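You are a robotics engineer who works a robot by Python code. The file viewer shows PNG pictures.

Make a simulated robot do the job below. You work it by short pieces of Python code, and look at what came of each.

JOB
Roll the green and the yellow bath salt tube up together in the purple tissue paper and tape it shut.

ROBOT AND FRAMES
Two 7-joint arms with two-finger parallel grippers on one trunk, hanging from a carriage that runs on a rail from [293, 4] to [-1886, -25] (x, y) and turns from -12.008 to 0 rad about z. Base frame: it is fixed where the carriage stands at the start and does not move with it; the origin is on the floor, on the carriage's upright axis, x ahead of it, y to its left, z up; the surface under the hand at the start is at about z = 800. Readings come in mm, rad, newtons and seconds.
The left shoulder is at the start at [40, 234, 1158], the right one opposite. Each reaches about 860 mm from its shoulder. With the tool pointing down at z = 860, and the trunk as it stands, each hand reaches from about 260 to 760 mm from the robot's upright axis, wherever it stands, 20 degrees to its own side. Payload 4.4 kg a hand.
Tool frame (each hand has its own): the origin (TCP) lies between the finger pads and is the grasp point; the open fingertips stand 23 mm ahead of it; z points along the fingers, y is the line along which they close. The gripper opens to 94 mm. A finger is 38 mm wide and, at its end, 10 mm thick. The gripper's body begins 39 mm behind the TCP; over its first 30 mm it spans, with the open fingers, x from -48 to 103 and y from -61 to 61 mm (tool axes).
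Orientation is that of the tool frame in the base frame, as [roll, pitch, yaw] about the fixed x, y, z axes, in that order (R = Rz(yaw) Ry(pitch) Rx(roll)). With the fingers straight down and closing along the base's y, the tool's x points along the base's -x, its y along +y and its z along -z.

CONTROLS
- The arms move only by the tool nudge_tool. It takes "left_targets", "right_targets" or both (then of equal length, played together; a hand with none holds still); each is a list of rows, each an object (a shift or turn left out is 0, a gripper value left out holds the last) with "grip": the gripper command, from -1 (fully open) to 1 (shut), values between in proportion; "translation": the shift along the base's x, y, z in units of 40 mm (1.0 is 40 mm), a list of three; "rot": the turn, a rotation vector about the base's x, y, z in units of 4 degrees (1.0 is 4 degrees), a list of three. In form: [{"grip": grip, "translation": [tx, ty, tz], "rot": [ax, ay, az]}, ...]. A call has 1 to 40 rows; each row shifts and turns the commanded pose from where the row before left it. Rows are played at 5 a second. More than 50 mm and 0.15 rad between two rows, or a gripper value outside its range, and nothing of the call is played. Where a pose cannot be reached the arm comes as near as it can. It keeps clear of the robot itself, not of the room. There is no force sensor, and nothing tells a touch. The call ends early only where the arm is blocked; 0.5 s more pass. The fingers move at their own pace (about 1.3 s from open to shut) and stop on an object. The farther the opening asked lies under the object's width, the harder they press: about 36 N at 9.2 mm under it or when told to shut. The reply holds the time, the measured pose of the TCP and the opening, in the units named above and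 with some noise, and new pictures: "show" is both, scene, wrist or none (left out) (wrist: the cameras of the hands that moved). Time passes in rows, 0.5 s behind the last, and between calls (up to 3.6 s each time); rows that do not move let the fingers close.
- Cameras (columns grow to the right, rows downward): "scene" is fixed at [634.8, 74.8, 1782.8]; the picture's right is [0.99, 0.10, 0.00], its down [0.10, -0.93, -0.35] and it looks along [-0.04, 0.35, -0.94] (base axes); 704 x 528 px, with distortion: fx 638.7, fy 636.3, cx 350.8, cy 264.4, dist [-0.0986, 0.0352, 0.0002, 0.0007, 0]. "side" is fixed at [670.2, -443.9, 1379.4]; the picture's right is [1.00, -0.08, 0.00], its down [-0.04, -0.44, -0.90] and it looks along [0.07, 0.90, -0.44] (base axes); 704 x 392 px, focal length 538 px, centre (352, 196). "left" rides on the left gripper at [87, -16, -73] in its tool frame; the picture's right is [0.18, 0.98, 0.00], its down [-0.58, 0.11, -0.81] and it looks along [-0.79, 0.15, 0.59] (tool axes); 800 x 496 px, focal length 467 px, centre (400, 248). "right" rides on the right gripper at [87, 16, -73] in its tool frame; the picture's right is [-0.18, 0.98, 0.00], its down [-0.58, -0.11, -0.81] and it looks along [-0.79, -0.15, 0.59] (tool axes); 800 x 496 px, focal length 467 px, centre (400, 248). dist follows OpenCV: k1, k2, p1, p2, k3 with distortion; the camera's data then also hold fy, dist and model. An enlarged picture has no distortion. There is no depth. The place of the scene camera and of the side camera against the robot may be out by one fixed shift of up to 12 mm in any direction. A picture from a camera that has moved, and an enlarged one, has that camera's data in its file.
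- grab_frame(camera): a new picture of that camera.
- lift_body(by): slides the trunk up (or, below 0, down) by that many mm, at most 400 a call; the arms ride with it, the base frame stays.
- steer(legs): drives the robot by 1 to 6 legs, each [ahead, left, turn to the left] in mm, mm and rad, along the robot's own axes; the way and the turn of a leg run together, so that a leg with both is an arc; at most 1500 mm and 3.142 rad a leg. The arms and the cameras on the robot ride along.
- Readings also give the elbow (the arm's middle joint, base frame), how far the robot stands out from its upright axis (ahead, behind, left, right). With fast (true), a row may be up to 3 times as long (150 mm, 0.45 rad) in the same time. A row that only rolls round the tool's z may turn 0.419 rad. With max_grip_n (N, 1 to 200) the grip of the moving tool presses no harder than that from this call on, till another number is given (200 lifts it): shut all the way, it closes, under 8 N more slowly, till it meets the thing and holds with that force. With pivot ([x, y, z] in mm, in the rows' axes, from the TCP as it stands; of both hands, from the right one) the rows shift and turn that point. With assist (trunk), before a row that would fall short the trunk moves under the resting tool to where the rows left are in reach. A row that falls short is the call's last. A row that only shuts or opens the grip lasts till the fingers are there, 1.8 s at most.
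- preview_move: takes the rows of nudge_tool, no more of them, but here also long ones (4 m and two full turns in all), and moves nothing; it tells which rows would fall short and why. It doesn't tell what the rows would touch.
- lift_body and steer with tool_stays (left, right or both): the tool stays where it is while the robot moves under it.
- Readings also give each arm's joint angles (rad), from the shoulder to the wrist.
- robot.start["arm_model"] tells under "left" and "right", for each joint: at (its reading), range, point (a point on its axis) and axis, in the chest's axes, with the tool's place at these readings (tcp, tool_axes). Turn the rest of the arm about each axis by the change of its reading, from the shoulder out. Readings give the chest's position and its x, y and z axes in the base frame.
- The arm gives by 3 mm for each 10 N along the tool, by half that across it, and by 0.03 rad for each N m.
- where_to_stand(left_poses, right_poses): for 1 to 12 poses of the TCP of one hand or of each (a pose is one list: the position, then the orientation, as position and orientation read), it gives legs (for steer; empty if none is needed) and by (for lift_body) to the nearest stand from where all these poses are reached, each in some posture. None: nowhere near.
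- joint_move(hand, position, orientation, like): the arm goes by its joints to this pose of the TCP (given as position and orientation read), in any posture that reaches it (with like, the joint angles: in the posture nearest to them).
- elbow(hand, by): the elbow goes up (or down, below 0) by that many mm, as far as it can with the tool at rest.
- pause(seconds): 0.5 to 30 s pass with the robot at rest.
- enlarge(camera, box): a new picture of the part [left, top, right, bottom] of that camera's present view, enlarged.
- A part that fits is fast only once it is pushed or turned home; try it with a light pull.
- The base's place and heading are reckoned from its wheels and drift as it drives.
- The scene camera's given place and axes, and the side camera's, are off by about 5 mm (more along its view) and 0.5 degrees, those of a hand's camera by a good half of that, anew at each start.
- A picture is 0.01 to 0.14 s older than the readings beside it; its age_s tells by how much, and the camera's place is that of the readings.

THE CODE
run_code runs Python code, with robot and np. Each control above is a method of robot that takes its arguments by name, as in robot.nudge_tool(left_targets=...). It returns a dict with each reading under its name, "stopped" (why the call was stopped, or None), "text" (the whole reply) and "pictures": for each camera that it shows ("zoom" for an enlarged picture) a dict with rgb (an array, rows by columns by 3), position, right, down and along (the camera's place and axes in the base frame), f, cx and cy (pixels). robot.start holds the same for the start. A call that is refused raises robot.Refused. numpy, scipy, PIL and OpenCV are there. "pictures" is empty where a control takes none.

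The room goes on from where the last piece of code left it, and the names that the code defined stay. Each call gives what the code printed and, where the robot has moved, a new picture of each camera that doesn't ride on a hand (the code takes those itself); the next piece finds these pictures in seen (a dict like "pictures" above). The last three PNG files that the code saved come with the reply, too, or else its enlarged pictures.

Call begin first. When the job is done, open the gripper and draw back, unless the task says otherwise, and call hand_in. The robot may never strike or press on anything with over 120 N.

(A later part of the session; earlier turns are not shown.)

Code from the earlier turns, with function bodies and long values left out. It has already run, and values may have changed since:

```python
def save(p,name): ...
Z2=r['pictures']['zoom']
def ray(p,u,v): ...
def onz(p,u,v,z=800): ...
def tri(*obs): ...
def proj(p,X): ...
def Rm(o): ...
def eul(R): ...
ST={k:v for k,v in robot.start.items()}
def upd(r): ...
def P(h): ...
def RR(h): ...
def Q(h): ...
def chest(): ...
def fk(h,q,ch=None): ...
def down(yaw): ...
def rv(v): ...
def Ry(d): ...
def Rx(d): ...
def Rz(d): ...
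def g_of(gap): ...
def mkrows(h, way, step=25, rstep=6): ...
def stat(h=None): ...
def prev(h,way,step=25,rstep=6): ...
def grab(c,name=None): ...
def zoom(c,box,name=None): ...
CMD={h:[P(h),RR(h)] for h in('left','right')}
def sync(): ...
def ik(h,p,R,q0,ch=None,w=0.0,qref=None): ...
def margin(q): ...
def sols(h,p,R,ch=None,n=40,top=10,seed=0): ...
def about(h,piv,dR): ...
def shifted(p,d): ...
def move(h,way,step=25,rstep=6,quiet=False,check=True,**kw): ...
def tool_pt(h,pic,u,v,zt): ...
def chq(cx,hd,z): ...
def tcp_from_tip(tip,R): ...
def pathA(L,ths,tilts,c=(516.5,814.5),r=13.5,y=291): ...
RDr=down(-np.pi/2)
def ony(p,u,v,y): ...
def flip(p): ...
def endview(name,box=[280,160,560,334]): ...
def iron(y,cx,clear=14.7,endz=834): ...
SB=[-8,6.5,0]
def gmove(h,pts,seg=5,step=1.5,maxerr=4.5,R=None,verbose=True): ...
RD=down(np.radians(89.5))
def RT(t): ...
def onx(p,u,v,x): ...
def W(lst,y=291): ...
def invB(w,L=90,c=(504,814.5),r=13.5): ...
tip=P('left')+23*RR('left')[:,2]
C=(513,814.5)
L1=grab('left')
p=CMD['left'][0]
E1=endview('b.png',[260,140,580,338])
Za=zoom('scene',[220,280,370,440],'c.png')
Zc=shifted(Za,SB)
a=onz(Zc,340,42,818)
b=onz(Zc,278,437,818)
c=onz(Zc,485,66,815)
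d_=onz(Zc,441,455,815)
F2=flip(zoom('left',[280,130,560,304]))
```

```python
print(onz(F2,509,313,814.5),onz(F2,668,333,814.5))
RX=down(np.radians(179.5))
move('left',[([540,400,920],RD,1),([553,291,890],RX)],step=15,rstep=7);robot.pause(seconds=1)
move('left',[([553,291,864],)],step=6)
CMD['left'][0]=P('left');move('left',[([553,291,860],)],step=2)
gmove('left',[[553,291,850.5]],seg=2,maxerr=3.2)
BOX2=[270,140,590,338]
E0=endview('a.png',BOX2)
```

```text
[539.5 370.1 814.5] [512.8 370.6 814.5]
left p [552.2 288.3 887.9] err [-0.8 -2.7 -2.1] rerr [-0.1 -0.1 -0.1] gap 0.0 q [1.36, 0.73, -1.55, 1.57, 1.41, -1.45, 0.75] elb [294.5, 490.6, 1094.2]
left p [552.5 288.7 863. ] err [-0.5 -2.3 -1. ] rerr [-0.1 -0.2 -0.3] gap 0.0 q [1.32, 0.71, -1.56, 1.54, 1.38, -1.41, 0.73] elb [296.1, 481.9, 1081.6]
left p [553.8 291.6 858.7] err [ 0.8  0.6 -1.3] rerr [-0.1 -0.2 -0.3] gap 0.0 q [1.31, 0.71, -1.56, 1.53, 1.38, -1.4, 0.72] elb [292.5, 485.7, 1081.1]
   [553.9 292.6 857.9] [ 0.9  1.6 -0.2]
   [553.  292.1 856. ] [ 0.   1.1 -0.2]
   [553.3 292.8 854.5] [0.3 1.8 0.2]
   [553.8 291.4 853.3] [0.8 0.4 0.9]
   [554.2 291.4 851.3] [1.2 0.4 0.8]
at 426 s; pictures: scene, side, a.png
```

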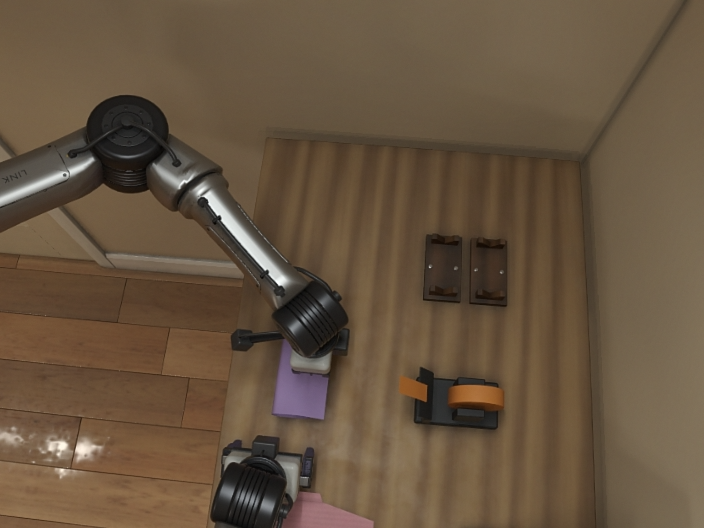

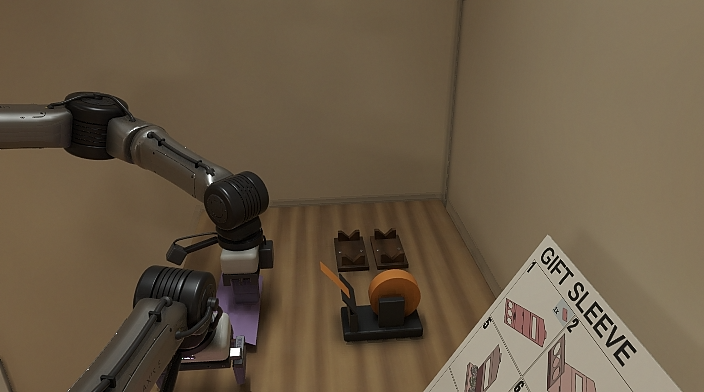

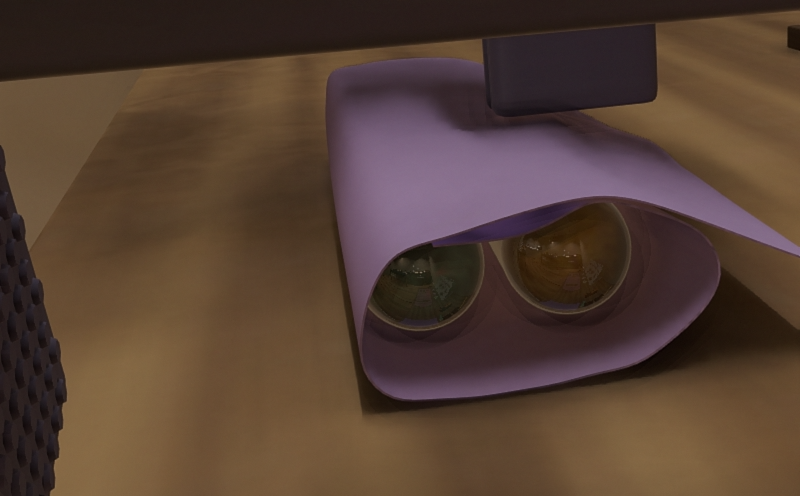

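```python
ok=gmove('left',[[549,291,850.3],[544,291,849.5],[528,291,849.5]],seg=5,maxerr=4.5)
E0=endview('a.png',BOX2)
if ok:
    ok=gmove('left',[[510,291,849.5]],seg=5,maxerr=4.5)
    E1=endview('b.png',BOX2)
```

```text
[549.4 293.3 851.3] [0.4 2.3 1. ]
   [547.1 290.3 851.5] [ 0.6 -0.7  1.6]
   [543.8 290.3 850.5] [-0.2 -0.7  1. ]
   [540.6 291.2 851.9] [0.6 0.2 2.4]
   [536.6 292.1 851.8] [0.6 1.1 2.3]
   [534.  291.8 851.6] [2.  0.8 2.1]
   [529.7 292.6 851.1] [1.7 1.6 1.6]
   [523.7 291.9 850.3] [0.2 0.9 0.8]
   [520.6 292.1 851.4] [1.6 1.1 1.9]
   [516.  292.2 850.2] [1.5 1.2 0.7]
   [510.7 291.5 850.4] [0.7 0.5 0.9]
at 436 s; pictures: scene, side, a.png, b.png
```

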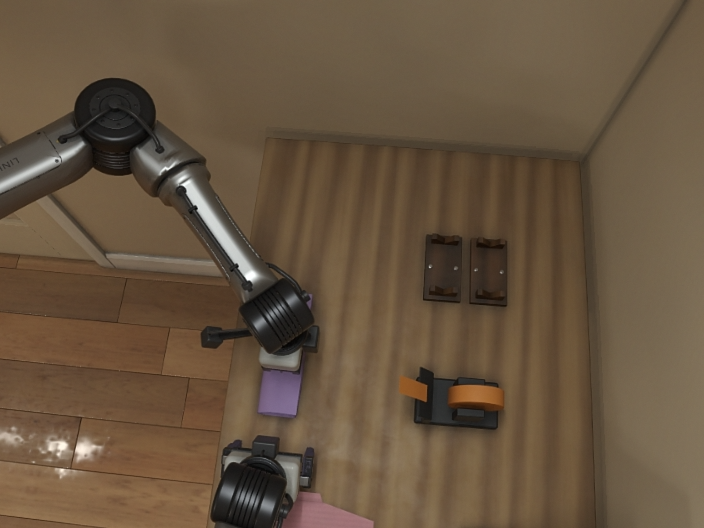

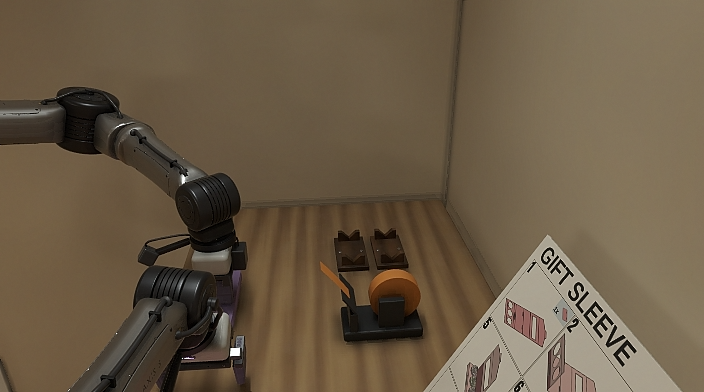

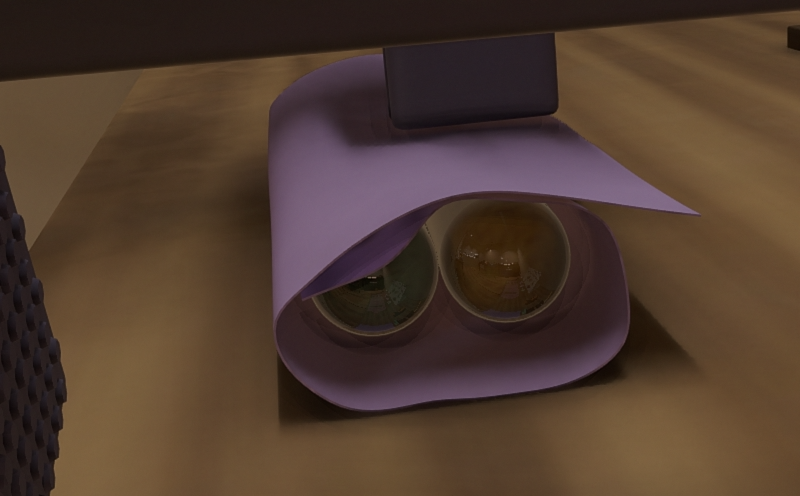

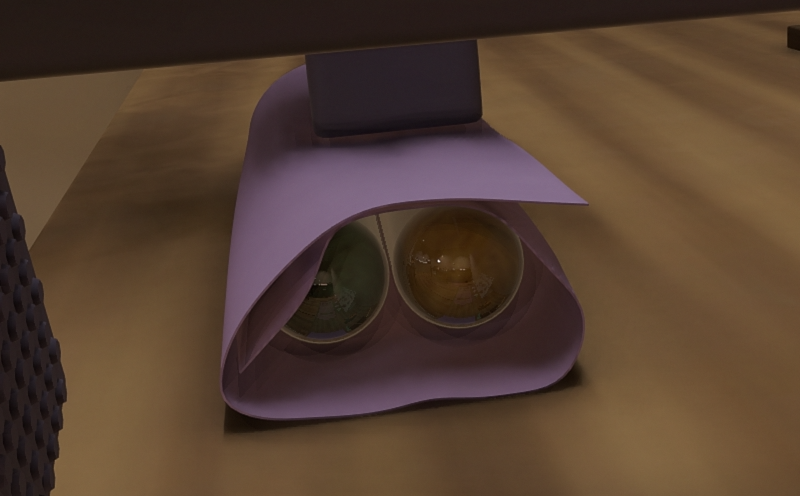

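```python
print(onz(E1,322,276,814.5),onz(E1,458,262,814.5),ony(E1,589,204,195))
ok=gmove('left',[[498,291,849.3]],seg=4,maxerr=4.5)
E0=endview('a.png',[300,140,620,338])
move('left',[([499,291,856],)],step=1.5)
move('left',[([499,291,885],)],step=5);robot.pause(seconds=2)
E1=endview('b.png',[300,140,620,338])
move('left',[([500,420,930],RD)],step=15,rstep=7)
Za=zoom('scene',[200,280,350,440],'c.png')
```

```text
[493.  230.5 814.5] [518.6 229.  814.5] [535.7 195.  832.7]
   [509.1 292.3 850.8] [2.1 1.3 1.3]
   [505.3 293.3 850.8] [1.3 2.3 1.4]
   [502.8 293.1 850.8] [1.8 2.1 1.5]
   [500.  291.4 851.1] [2.  0.4 1.8]
left p [501.1 292.5 855. ] err [ 2.1  1.5 -1. ] rerr [-0.1 -0.3 -0.3] gap 0.0 q [1.29, 0.82, -1.58, 1.74, 1.34, -1.4, 0.84] elb [266.4, 510.5, 1081.6]
left p [498.8 292.1 883.8] err [-0.2  1.1 -1.2] rerr [-0.1 -0.3 -0.3] gap 0.0 q [1.33, 0.83, -1.55, 1.78, 1.38, -1.45, 0.85] elb [268.7, 516.1, 1094.5]
left p [501.6 421.4 928.1] err [ 1.6  1.4 -1.9] rerr [-0.2  0.3 -0.1] gap 0.0 q [1.44, 1.04, -1.56, 1.67, 1.5, -1.48, -1.04] elb [207.4, 563.4, 1126.8]
at 447 s; pictures: scene, side, a.png, b.png, c.png
```

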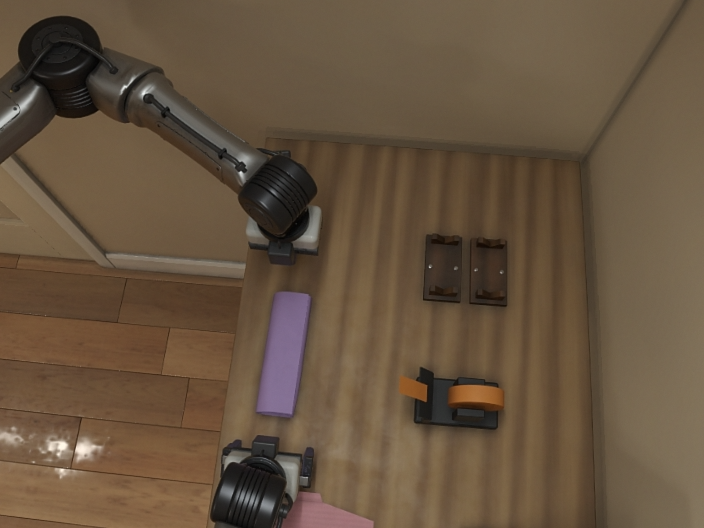

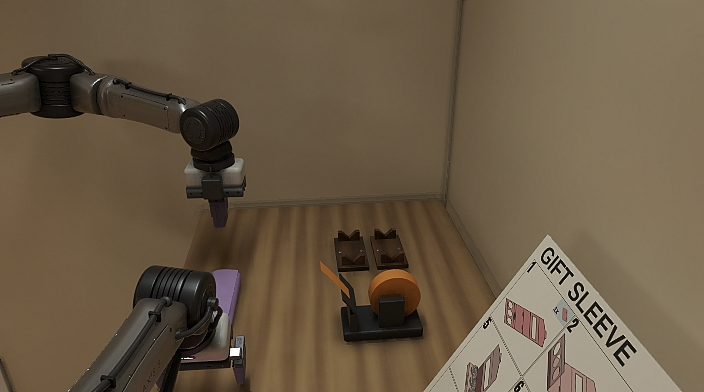

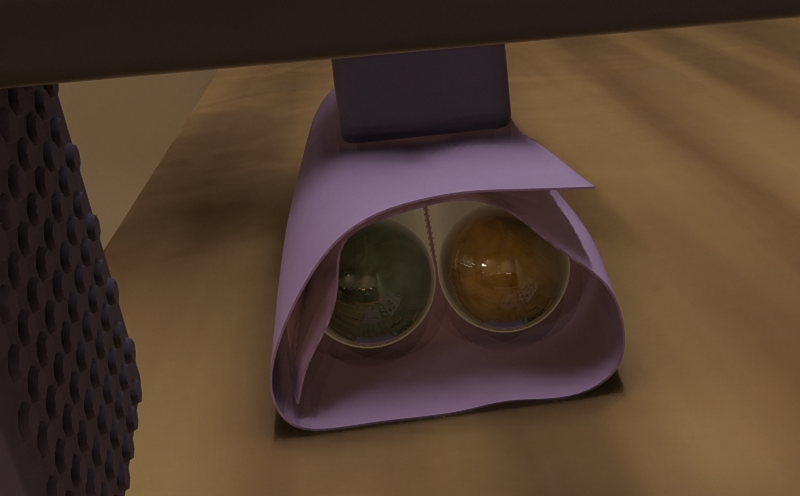

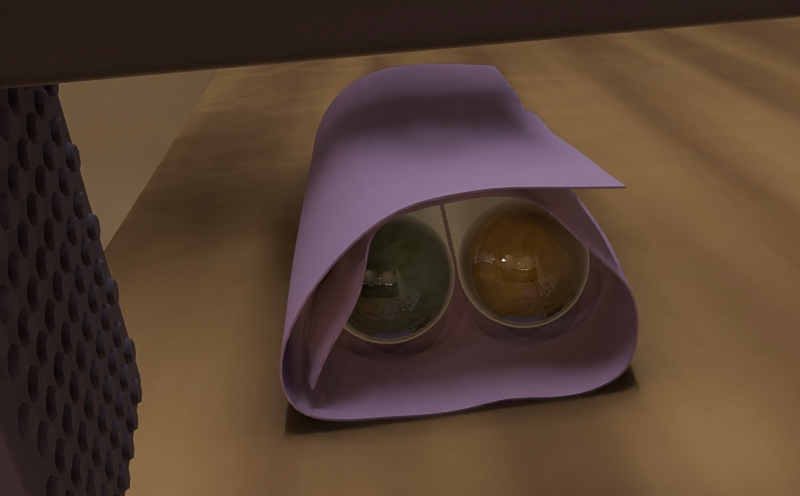

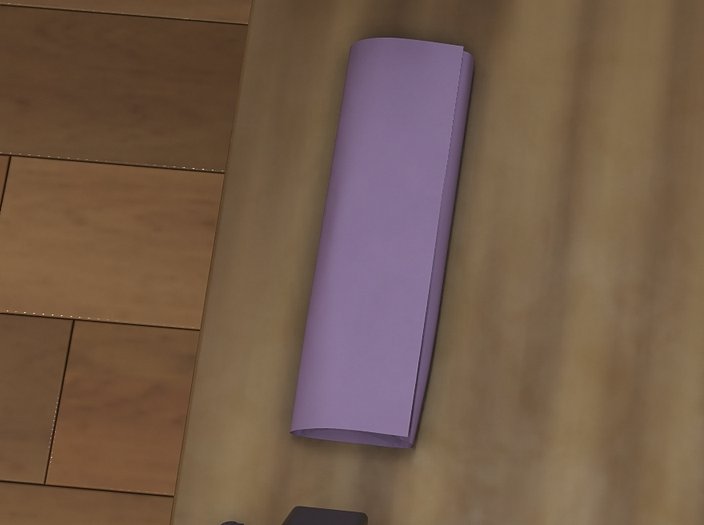

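```python
Zc=shifted(Za,SB);print('edge',onz(Zc,464,46,832),onz(Zc,408,436,832))
move('left',[([530,400,950],)],step=15)
CMD['right'][0]=P('right')
move('right',[([520,110,930],RDr)],step=15)
r=upd(robot.steer(legs=[[55,0,0],[0,0,0.26]],tool_stays='both'));print(r['stopped'],ST['robot x, y, heading'],ST['chest position'],ST['stands out']);sync();stat()
Rt=Ry(-39)@RDr
move('right',[([600,170,1010],Ry(-20)@RDr),(tcp_from_tip([645,225,975],Rt),Rt,g_of(30))],step=15)
T1=grab('right');save(T1,'a.png')
```

```text
edge [529.8 383.2 832. ] [527.8 196.2 832. ]
left p [531.5 401.3 950.5] err [1.5 1.3 0.5] rerr [-0.2  0.3  0.1] gap 0.0 q [1.49, 0.95, -1.58, 1.59, 1.53, -1.51, -1.03] elb [237.8, 544.5, 1133.4]
right p [519.6 110.9 930.8] err [-0.4  0.9  0.8] rerr [ 0.2  0.  -0.1] gap 93.9 q [1.4, 0.11, -1.52, 1.44, 1.4, -1.57, -0.16] elb [434.9, -205.5, 1095.0]
None [59.8, 1.7, 0.348] [60.6, 1.6, 1156.4] [633.0, 94.0, 516.0, 434.0]
left p [530.9 397.6 950.2] err [0. 0. 0.] rerr [0. 0. 0.] gap 0.0 q [1.48, 0.68, -1.56, 1.57, 1.5, -1.53, -1.04] elb [237.7, 537.8, 1134.3]
right p [520.  109.3 929.6] err [0. 0. 0.] rerr [0. 0. 0.] gap 93.9 q [1.38, 0.46, -1.52, 1.86, 1.4, -1.58, 0.18] elb [549.4, -215.3, 1090.3]
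right p [630.  225.2 992.4] err [-0.5  0.2 -0.5] rerr [ 0.1 -0.2 -0. ] gap 29.6 q [1.57, 0.14, -1.68, 1.5, 0.91, -1.57, 0.17] elb [537.2, -101.0, 1152.5]
at 457 s; pictures: scene, side, a.png
```

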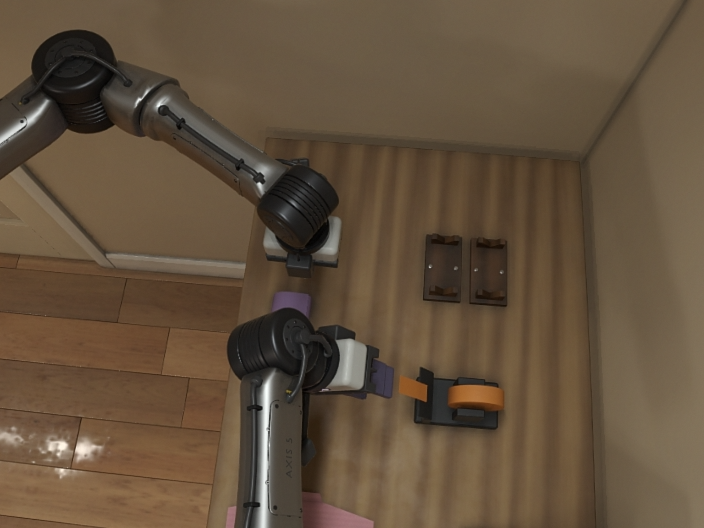

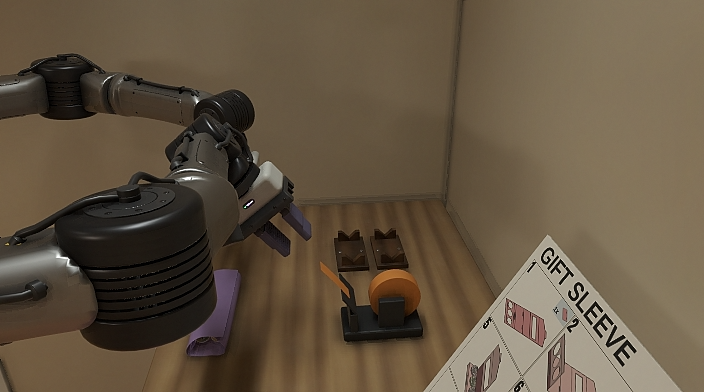

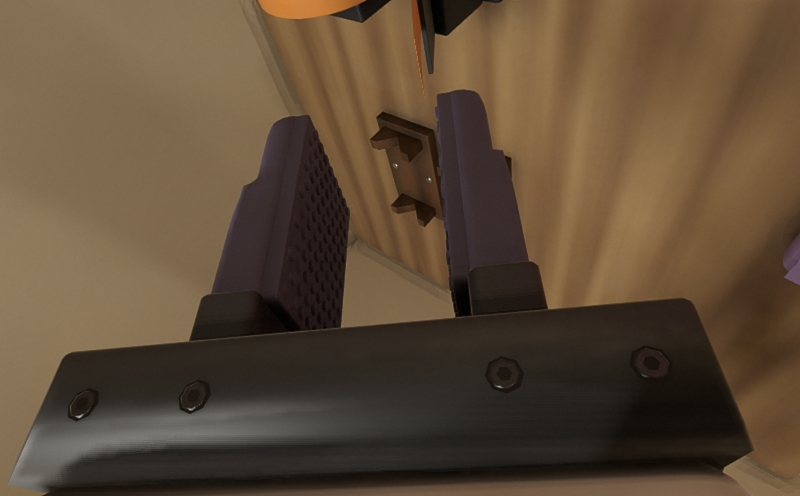

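```python
move('right',[(tcp_from_tip([675,205,975],Rt),Rt,-1)],step=15);robot.pause(seconds=0.8)
T2=zoom('right',[380,0,640,161],'a.png')
move('right',[(tcp_from_tip([630,205,965],Rt),),(tcp_from_tip([620,205,935],Rt),)],step=15)
T3=zoom('right',[220,0,480,161],'b.png')
T4=zoom('side',[305,250,375,320],'c.png')
```

```text
right p [660.5 203.7 993.1] err [-0.  -1.3  0.2] rerr [ 0.1 -0.1  0. ] gap 90.8 q [1.57, 0.2, -1.68, 1.48, 0.9, -1.52, 0.11] elb [545.0, -122.6, 1155.9]
right p [606.3 204.8 952.5] err [ 0.8 -0.2 -0.4] rerr [ 0.1 -0.1 -0.1] gap 94.1 q [1.53, 0.19, -1.74, 1.62, 0.86, -1.57, 0.28] elb [543.6, -115.1, 1134.9]
at 461 s; pictures: scene, side, a.png, b.png, c.png
```

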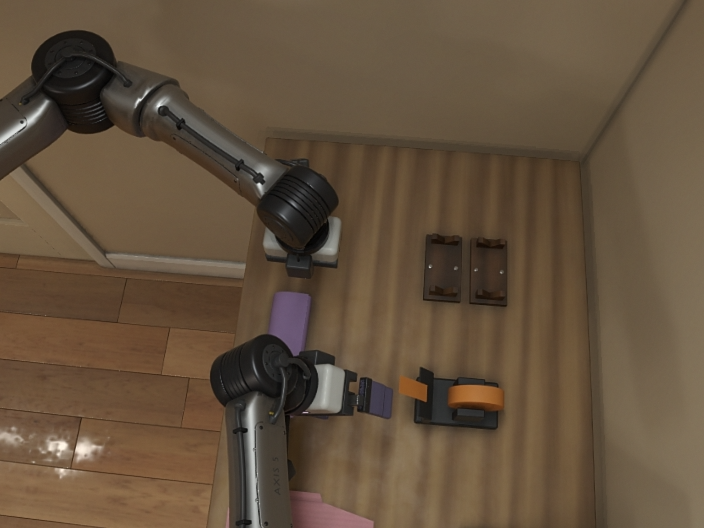

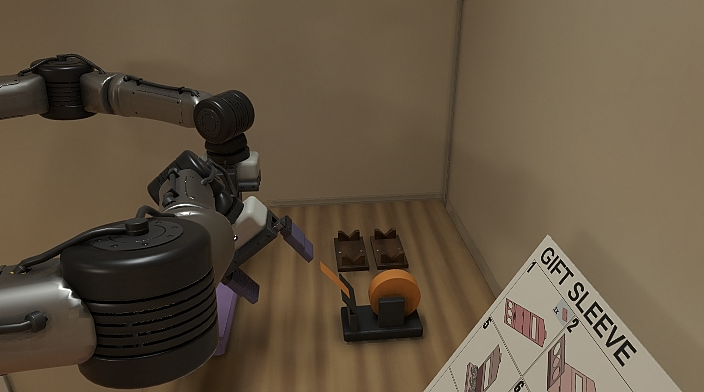

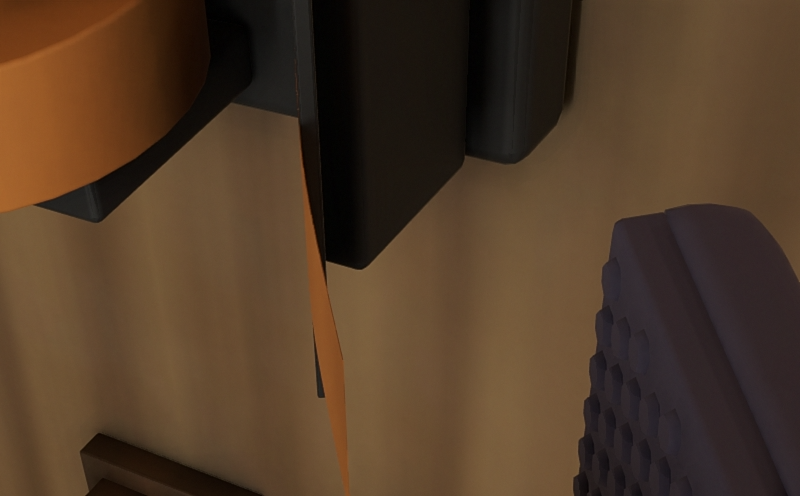

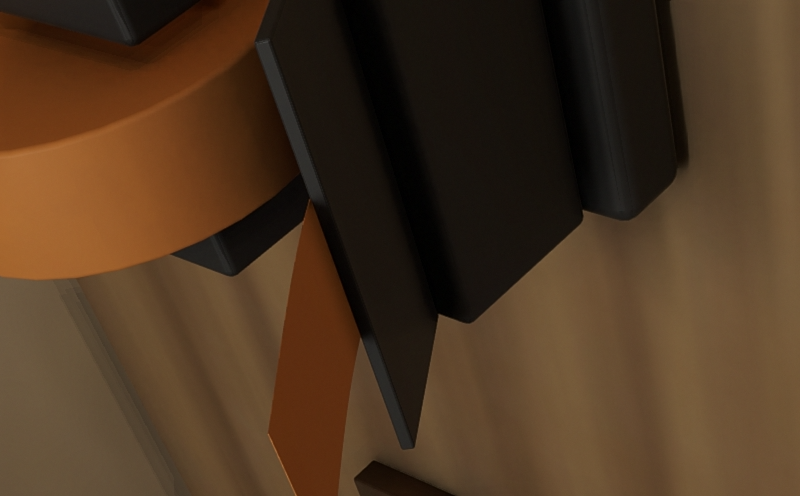

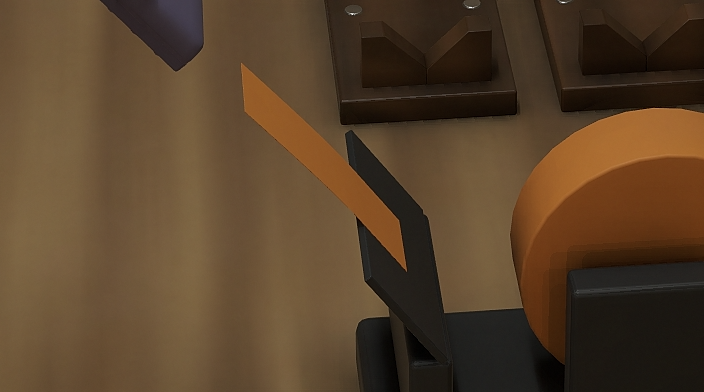

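```python
Z2c=shifted(Z2,[-8.5,7,0]);T4c=shifted(T4,[-5,-11.5,0])
n1=tri((T2,342,358),(T3,268,434));print('near top wrist only',n1)
n2=tri((T2,342,358),(T3,268,434),(Z2c,87,226),(T4c,245,110));print(n2)
print('fixed only',tri((Z2c,87,226),(T4c,245,110)),tri((Z2c,92,152),(T4c,241,63)),tri((Z2c,205,267),(T4c,406,271)),tri((Z2c,207,195),(T4c,400,222)))
print('far top',tri((T1,424,96),(Z2c,92,152),(T4c,241,63)))
print('plate far top',tri((T2,321,397),(T3,408,448),(T1,431,73)),tri((Z2c,177,115),(T4c,349,131)))
print('tape at plate edge',tri((Z2c,173,255),(T4c,357,218)))
```

```text
near top wrist only (array([678. , 227.3, 926. ]), [0.3, 0.3])
(array([676.3, 226.8, 926.6]), [1.3, 0.4, 1.3, 1.4])
fixed only (array([675.6, 228.3, 924.8]), [0.5, 0.5]) (array([675.4, 251.8, 924.7]), [0.6, 0.6]) (array([719. , 228.3, 869. ]), [0.5, 0.5]) (array([718.8, 252.4, 868.2]), [0.1, 0.1])
far top (array([675.8, 250.6, 925.9]), [1.2, 1.0, 1.1])
plate far top (array([708.5, 275. , 885.6]), [0.7, 0.5, 0.9]) (array([705.6, 274.9, 884.9]), [0.0, 0.0])
tape at plate edge (array([706. , 228.1, 888. ]), [1.0, 1.0])
at 461 s; pictures: none, as the robot has not moved
```

```python
ta=Rt[:,2];print(ta)
tend=np.array([677.3,239,926])
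move('right',[(tcp_from_tip([630,230,965],Rt),None,g_of(24)),(tcp_from_tip(tend-25*ta,Rt),)],step=12);robot.pause(seconds=1.5)
CMD['right'][0]=P('right')
move('right',[(tcp_from_tip(tend-5*ta,Rt),)],step=6)
T1=grab('right');save(T1,'a.png')
move('right',[(tcp_from_tip(tend+14*ta,Rt),)],step=4)
T2=grab('right');save(T2,'b.png')
T4=zoom('side',[280,225,380,325],'c.png')
```

```text
[ 0.6 -0.  -0.8]
right p [647.8 239.5 963.4] err [0.7 0.5 0.1] rerr [ 0.  -0.1  0. ] gap 23.7 q [1.53, 0.1, -1.71, 1.38, 0.88, -1.5, 0.14] elb [534.8, -82.4, 1136.1]
right p [660.4 238.4 948.6] err [ 0.7 -0.6  0.8] rerr [-0.  -0.1 -0.1] gap 23.7 q [1.51, 0.1, -1.72, 1.33, 0.86, -1.46, 0.12] elb [532.5, -86.4, 1126.5]
right p [671.8 237.6 932.8] err [ 0.2 -1.4 -0.2] rerr [-0.  -0.1 -0.1] gap 23.7 q [1.48, 0.09, -1.72, 1.28, 0.84, -1.42, 0.1] elb [531.1, -83.2, 1117.6]
at 467 s; pictures: scene, side, a.png, b.png, c.png
```

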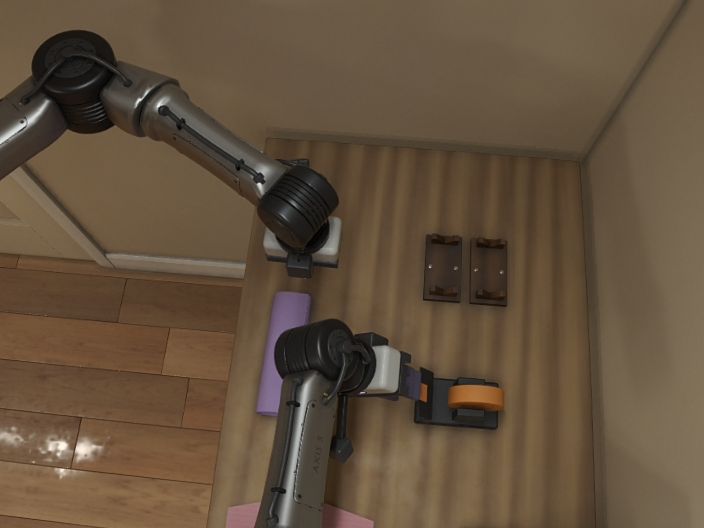

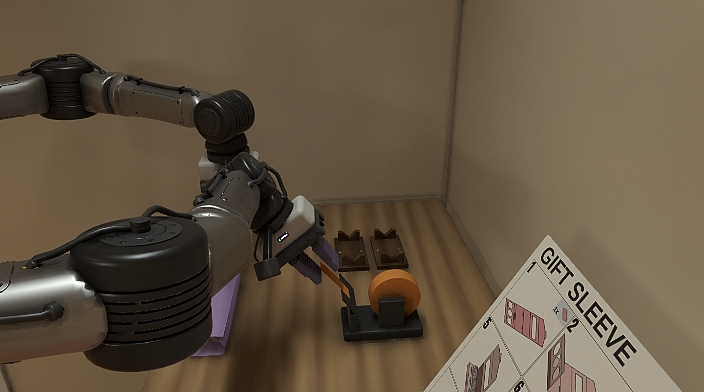

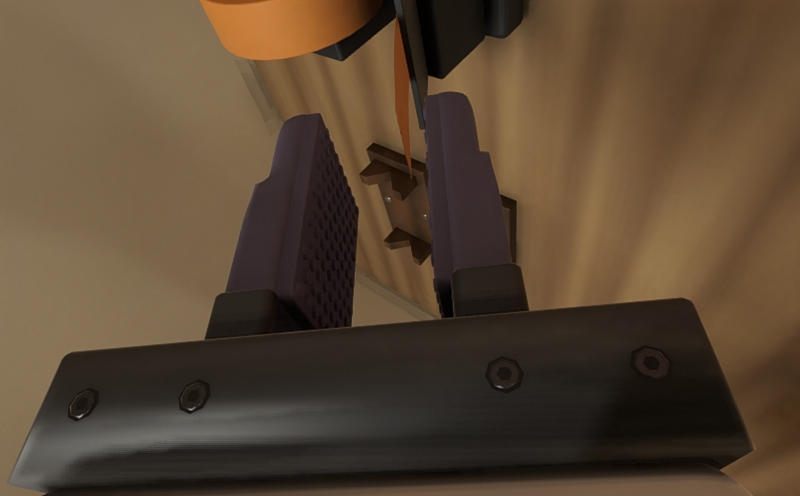

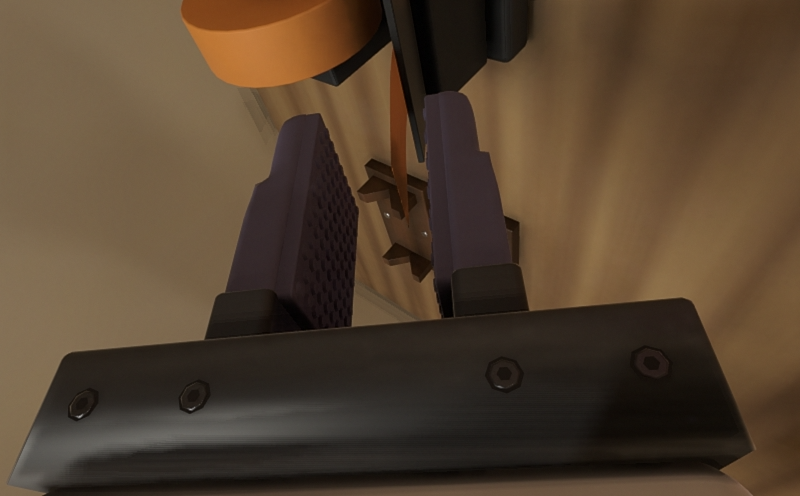

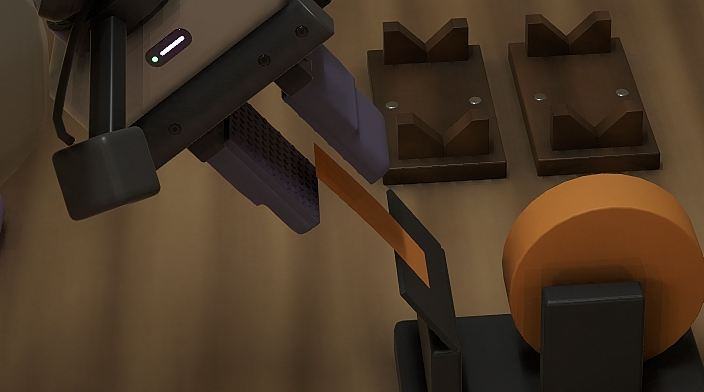

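```python
print(proj(T2,[677.3,251,926]),proj(T2,[677.3,227,926]),tri((T1,412,180),(T2,408,226)))
print(tool_pt('right',T2,408,226,9))
move('right',[(None,None,1)],max_grip_n=15);upd(robot.pause(seconds=1.0));stat('right')
zoom('side',[280,225,380,325],'a.png')
move('right',[(None,None,g_of(10))]);robot.pause(seconds=1.0)
T2=grab('right');save(T2,'b.png')
zoom('side',[280,225,380,325],'c.png');
```

```text
[406.  221.4] [388.3 158.2] (array([672.1, 245.6, 929.8]), [0.2, 0.2])
[-15.8   0.2   9. ]
right p [671.8 237.6 932.6] err [ 0.2 -1.4 -0.4] rerr [-0.  -0.1 -0.1] gap 1.8 q [1.48, 0.09, -1.73, 1.28, 0.84, -1.42, 0.1] elb [532.7, -80.9, 1119.2]
right p [671.9 237.6 932.5] err [ 0.3 -1.4 -0.5] rerr [-0.  -0.1 -0.1] gap 1.8 q [1.48, 0.09, -1.73, 1.28, 0.84, -1.42, 0.1] elb [532.7, -80.9, 1119.2]
right p [672.  237.6 932.7] err [ 0.4 -1.4 -0.3] rerr [ 0.1 -0.1 -0.2] gap 11.8 q [1.48, 0.09, -1.72, 1.28, 0.84, -1.42, 0.1] elb [529.6, -83.4, 1116.9]
at 472 s; pictures: scene, side, a.png, b.png, c.png
```

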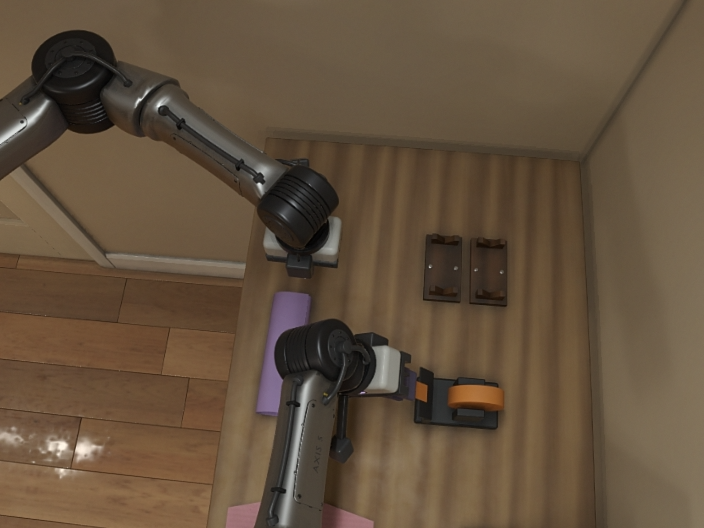

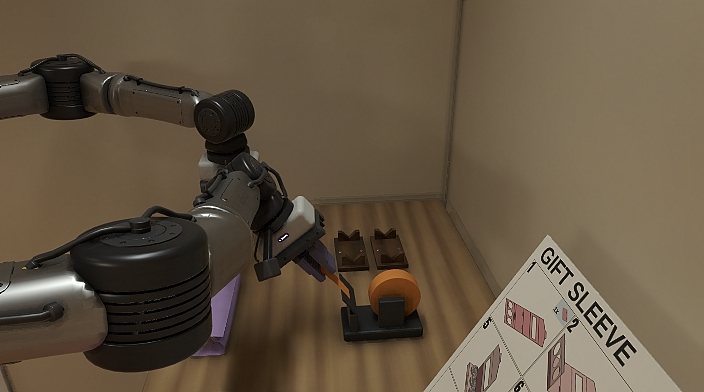

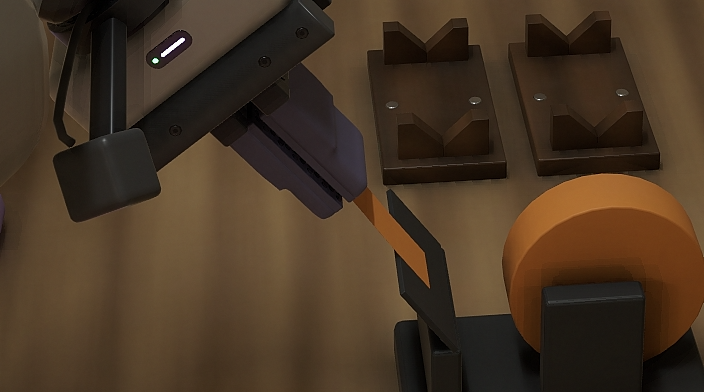

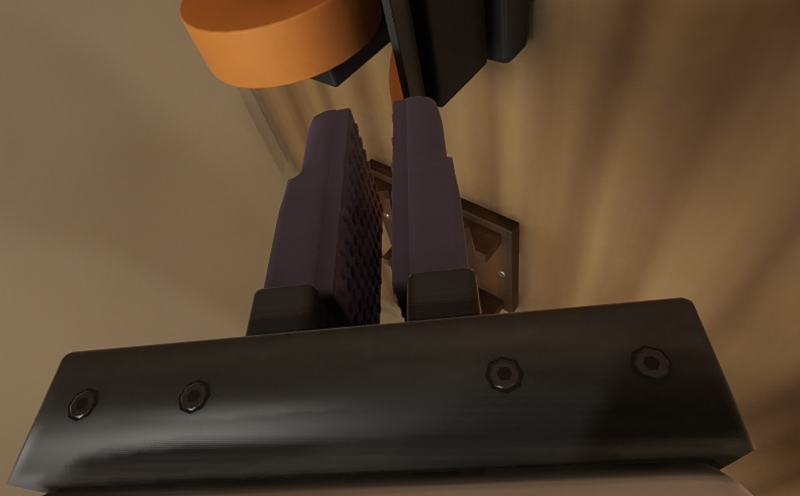

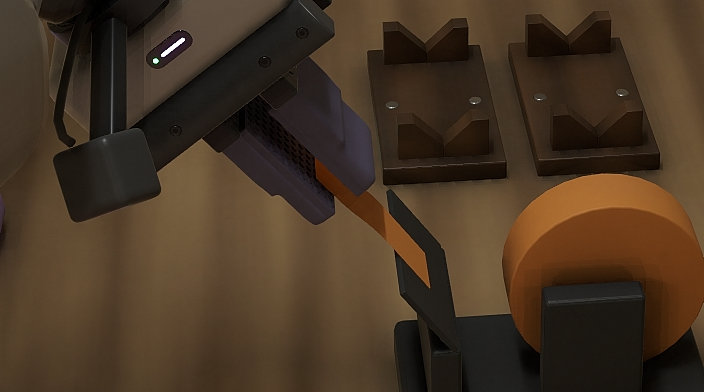

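```python
move('right',[(None,None,g_of(22))]);robot.pause(seconds=1.0)
T2=grab('right');save(T2,'b.png')
zoom('side',[280,225,380,325],'c.png');
```

```text
right p [672.3 236.5 932.2] err [ 0.7 -2.5 -0.8] rerr [ 0.1 -0.1 -0.2] gap 21.9 q [1.48, 0.09, -1.73, 1.28, 0.84, -1.42, 0.1] elb [531.7, -81.3, 1116.6]
at 474 s; pictures: scene, side, b.png, c.png
```

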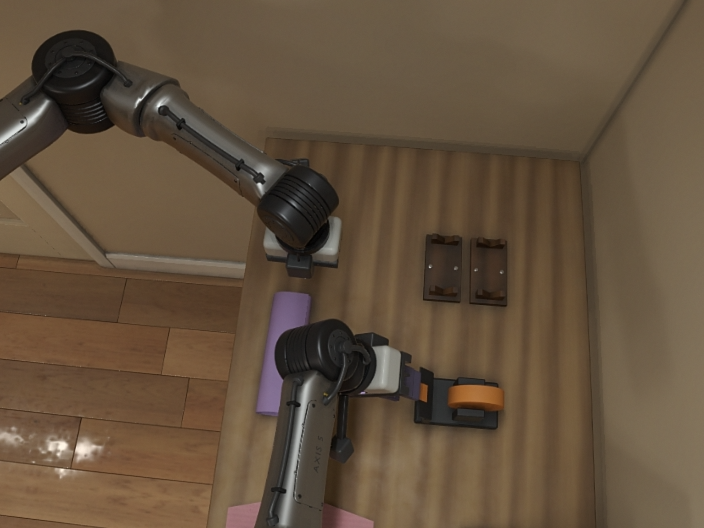

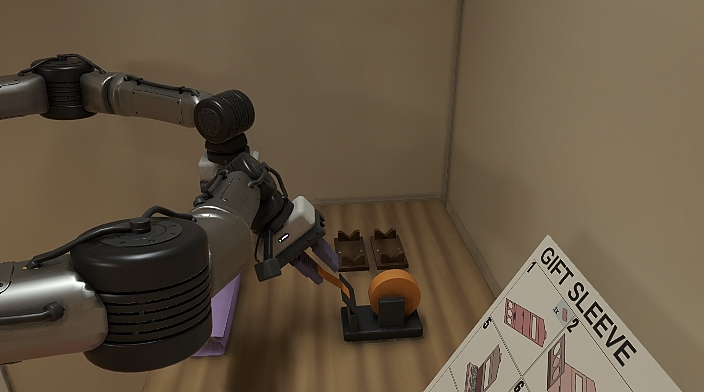

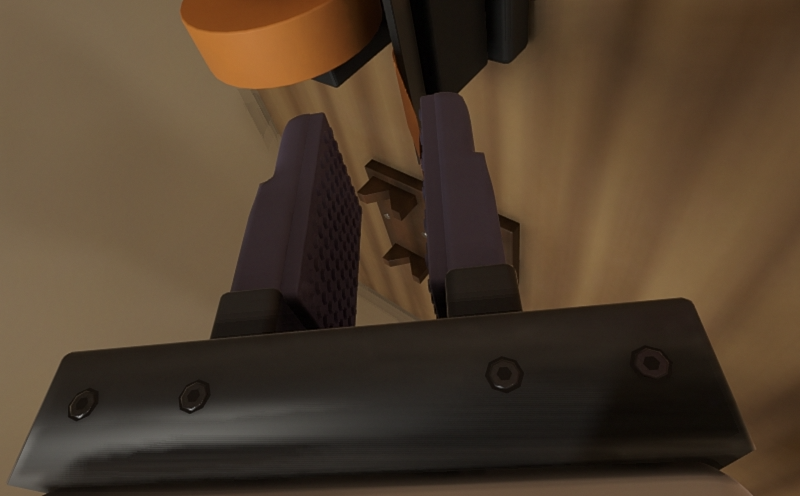

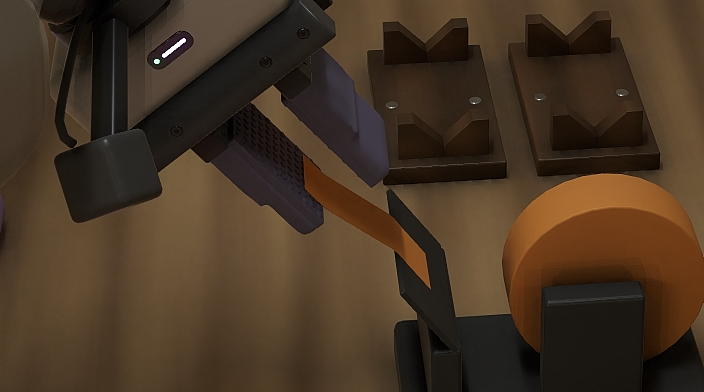

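```python
move('right',[(None,None,1)],max_grip_n=20);upd(robot.pause(seconds=1.2));stat('right')
edge=np.array([707.5,238,888.5]);al=np.array([0.62,0,-0.785])
def peel(s,ang,L=33.5):
    a=np.radians(ang);return edge+s*al+(L+s)*np.array([np.cos(a),0,np.sin(a)])
def RR_(t): return Ry(t)@RDr
way=[(tcp_from_tip(peel(0,a,33),RR_(t)),RR_(t)) for a,t in ((118,-34),(108,-29),(98,-24),(88,-20))]
move('right',way,step=2,rstep=2)
zoom('side',[290,225,410,345],'a.png')
move('right',[(tcp_from_tip(peel(10,85,34),RR_(-20)),)],step=1.2)
zoom('side',[290,225,410,345],'b.png')
T2=grab('right');save(T2,'c.png')
```

```text
right p [671.6 237.7 934.1] err [-0.  -1.3  1.1] rerr [ 0.1 -0.2 -0.1] gap 1.3 q [1.48, 0.09, -1.72, 1.28, 0.84, -1.42, 0.1] elb [531.7, -81.3, 1116.6]
right p [671.7 237.6 934. ] err [ 0.1 -1.4  1. ] rerr [ 0.1 -0.2 -0.1] gap 1.3 q [1.48, 0.09, -1.72, 1.28, 0.84, -1.42, 0.1] elb [531.7, -81.3, 1116.6]
right p [701.1 237.2 941.3] err [ 0.3 -0.8 -1.8] rerr [-0.2 -0.3 -0.1] gap 1.6 q [1.47, 0.05, -1.57, 0.99, 1.14, -1.42, -0.24] elb [526.6, -65.0, 1119.0]
right p [708.9 237.6 943.4] err [-0.8 -0.4 -2.7] rerr [-0.1 -0.3 -0.2] gap 1.5 q [1.47, 0.04, -1.57, 0.94, 1.15, -1.41, -0.28] elb [525.4, -61.9, 1118.5]
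at 482 s; pictures: scene, side, a.png, b.png, c.png
```

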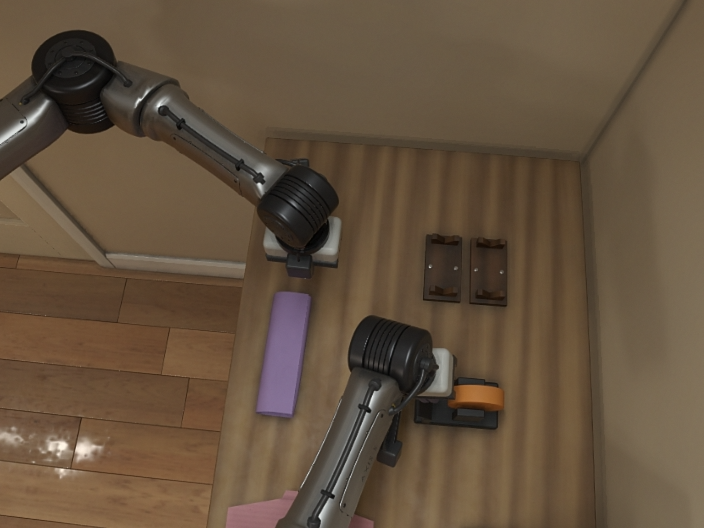

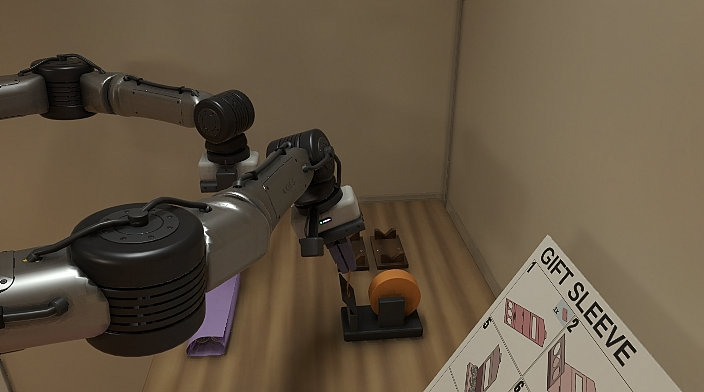

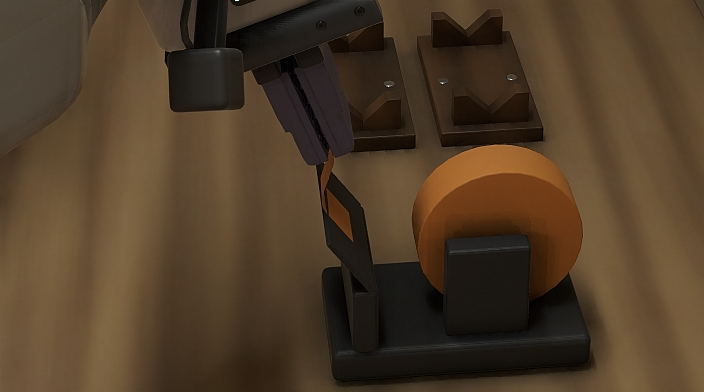

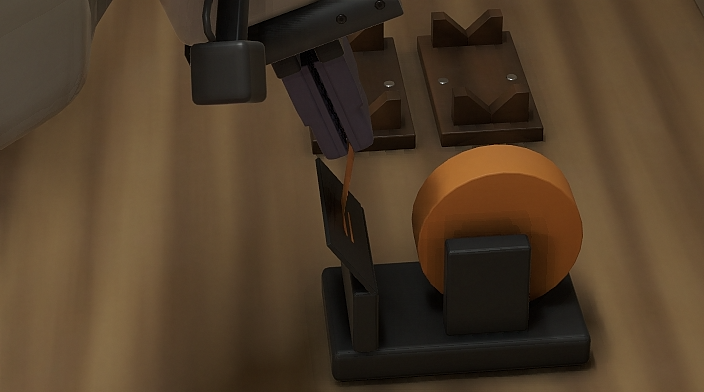

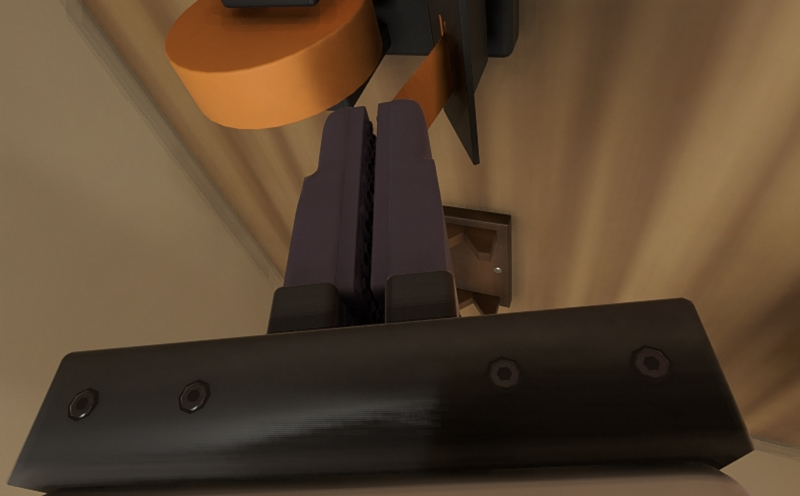

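```python
move('right',[(tcp_from_tip(peel(23,85,35),RR_(-22)),RR_(-22))],step=1.2)
zoom('side',[290,225,410,345],'a.png')
p=CMD['right'][0]
move('right',[(p+[0,0,12],)],step=1.5)
zoom('side',[290,225,410,345],'b.png')
T2=grab('right');save(T2,'c.png')
```

```text
right p [717.7 237.1 948.6] err [-0.5 -0.9 -0.9] rerr [ 0.1 -0.2  0. ] gap 1.4 q [1.48, 0.04, -1.57, 0.93, 1.12, -1.39, -0.28] elb [524.0, -57.9, 1116.4]
right p [718.8 237.1 960.9] err [ 0.6 -0.9 -0.6] rerr [-0.1 -0.3  0. ] gap 1.5 q [1.5, 0.04, -1.58, 0.93, 1.15, -1.4, -0.28] elb [522.9, -60.5, 1128.5]
at 487 s; pictures: scene, side, a.png, b.png, c.png
```

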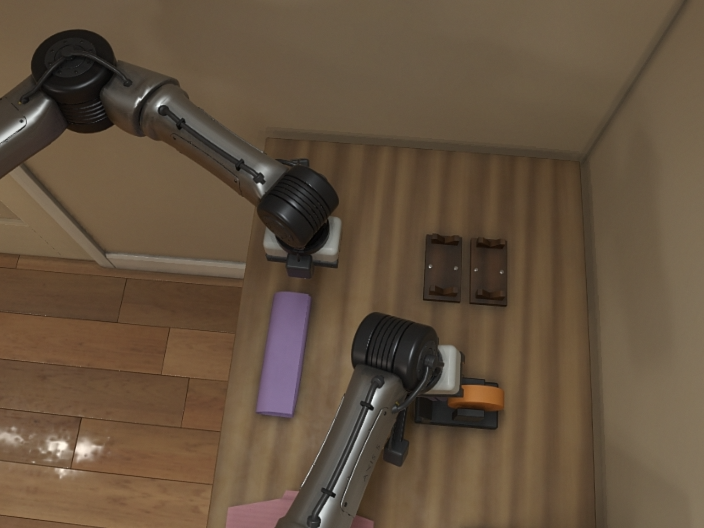

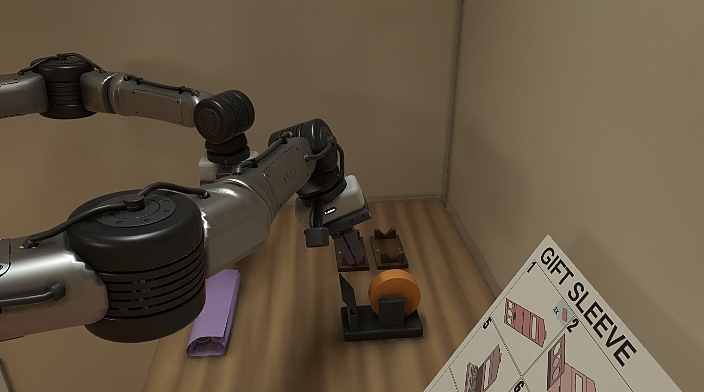

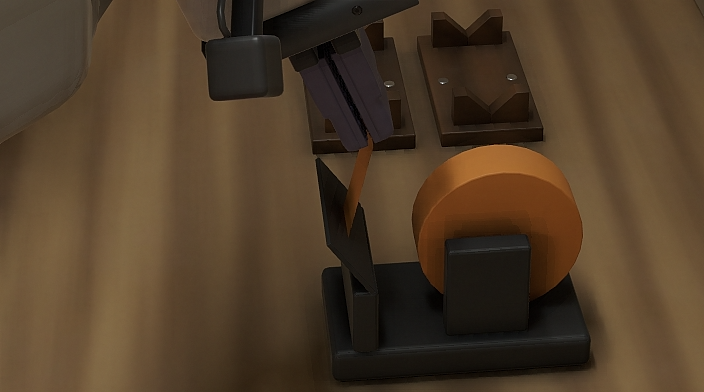

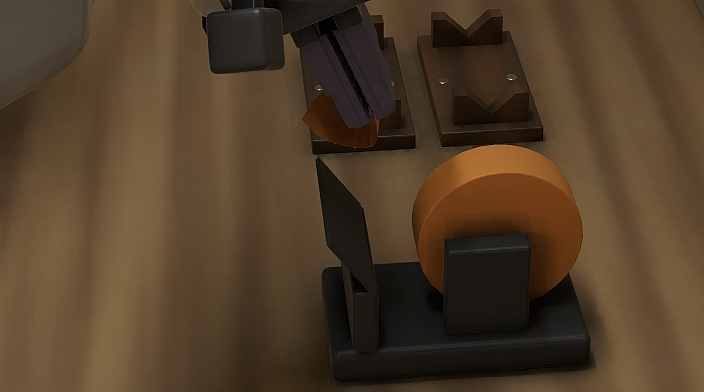

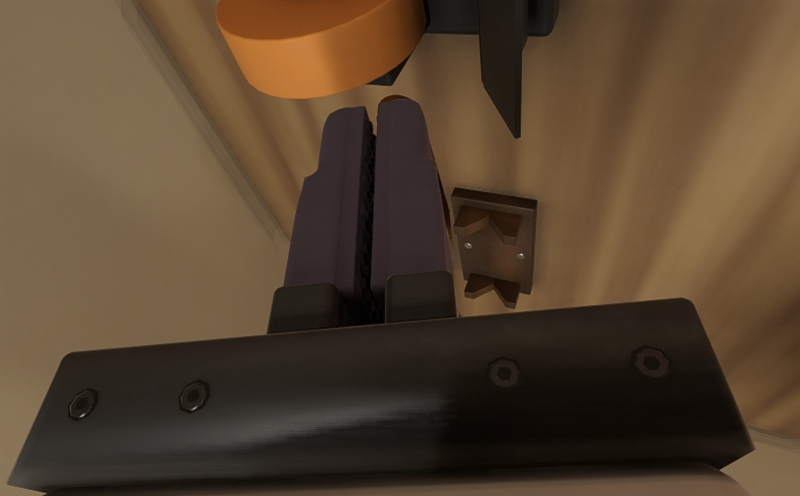

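```python
robot.pause(seconds=2)
zoom('side',[315,225,385,285],'a.png')
move('right',[([700,225,990],),([620,150,1000],RDr)],step=10,rstep=4)
robot.pause(seconds=1)
S=grab('side');u,v=proj(shifted(S,[-5,-11.5,0]),P('right')+23*RR('right')[:,2]);print(u,v)
zoom('side',[u-45,v-40,u+45,v+35],'b.png')
T2=grab('right');save(T2,'c.png')
```

```text
right p [620.5 151.2 998.1] err [ 0.5  1.2 -1.9] rerr [-0.3 -0.3  0.2] gap 1.5 q [1.49, 0.33, -1.44, 1.44, 1.48, -1.67, -0.12] elb [553.4, -170.4, 1131.8]
280.83023692489576 272.14617994353785
at 494 s; pictures: scene, side, a.png, b.png, c.png
```

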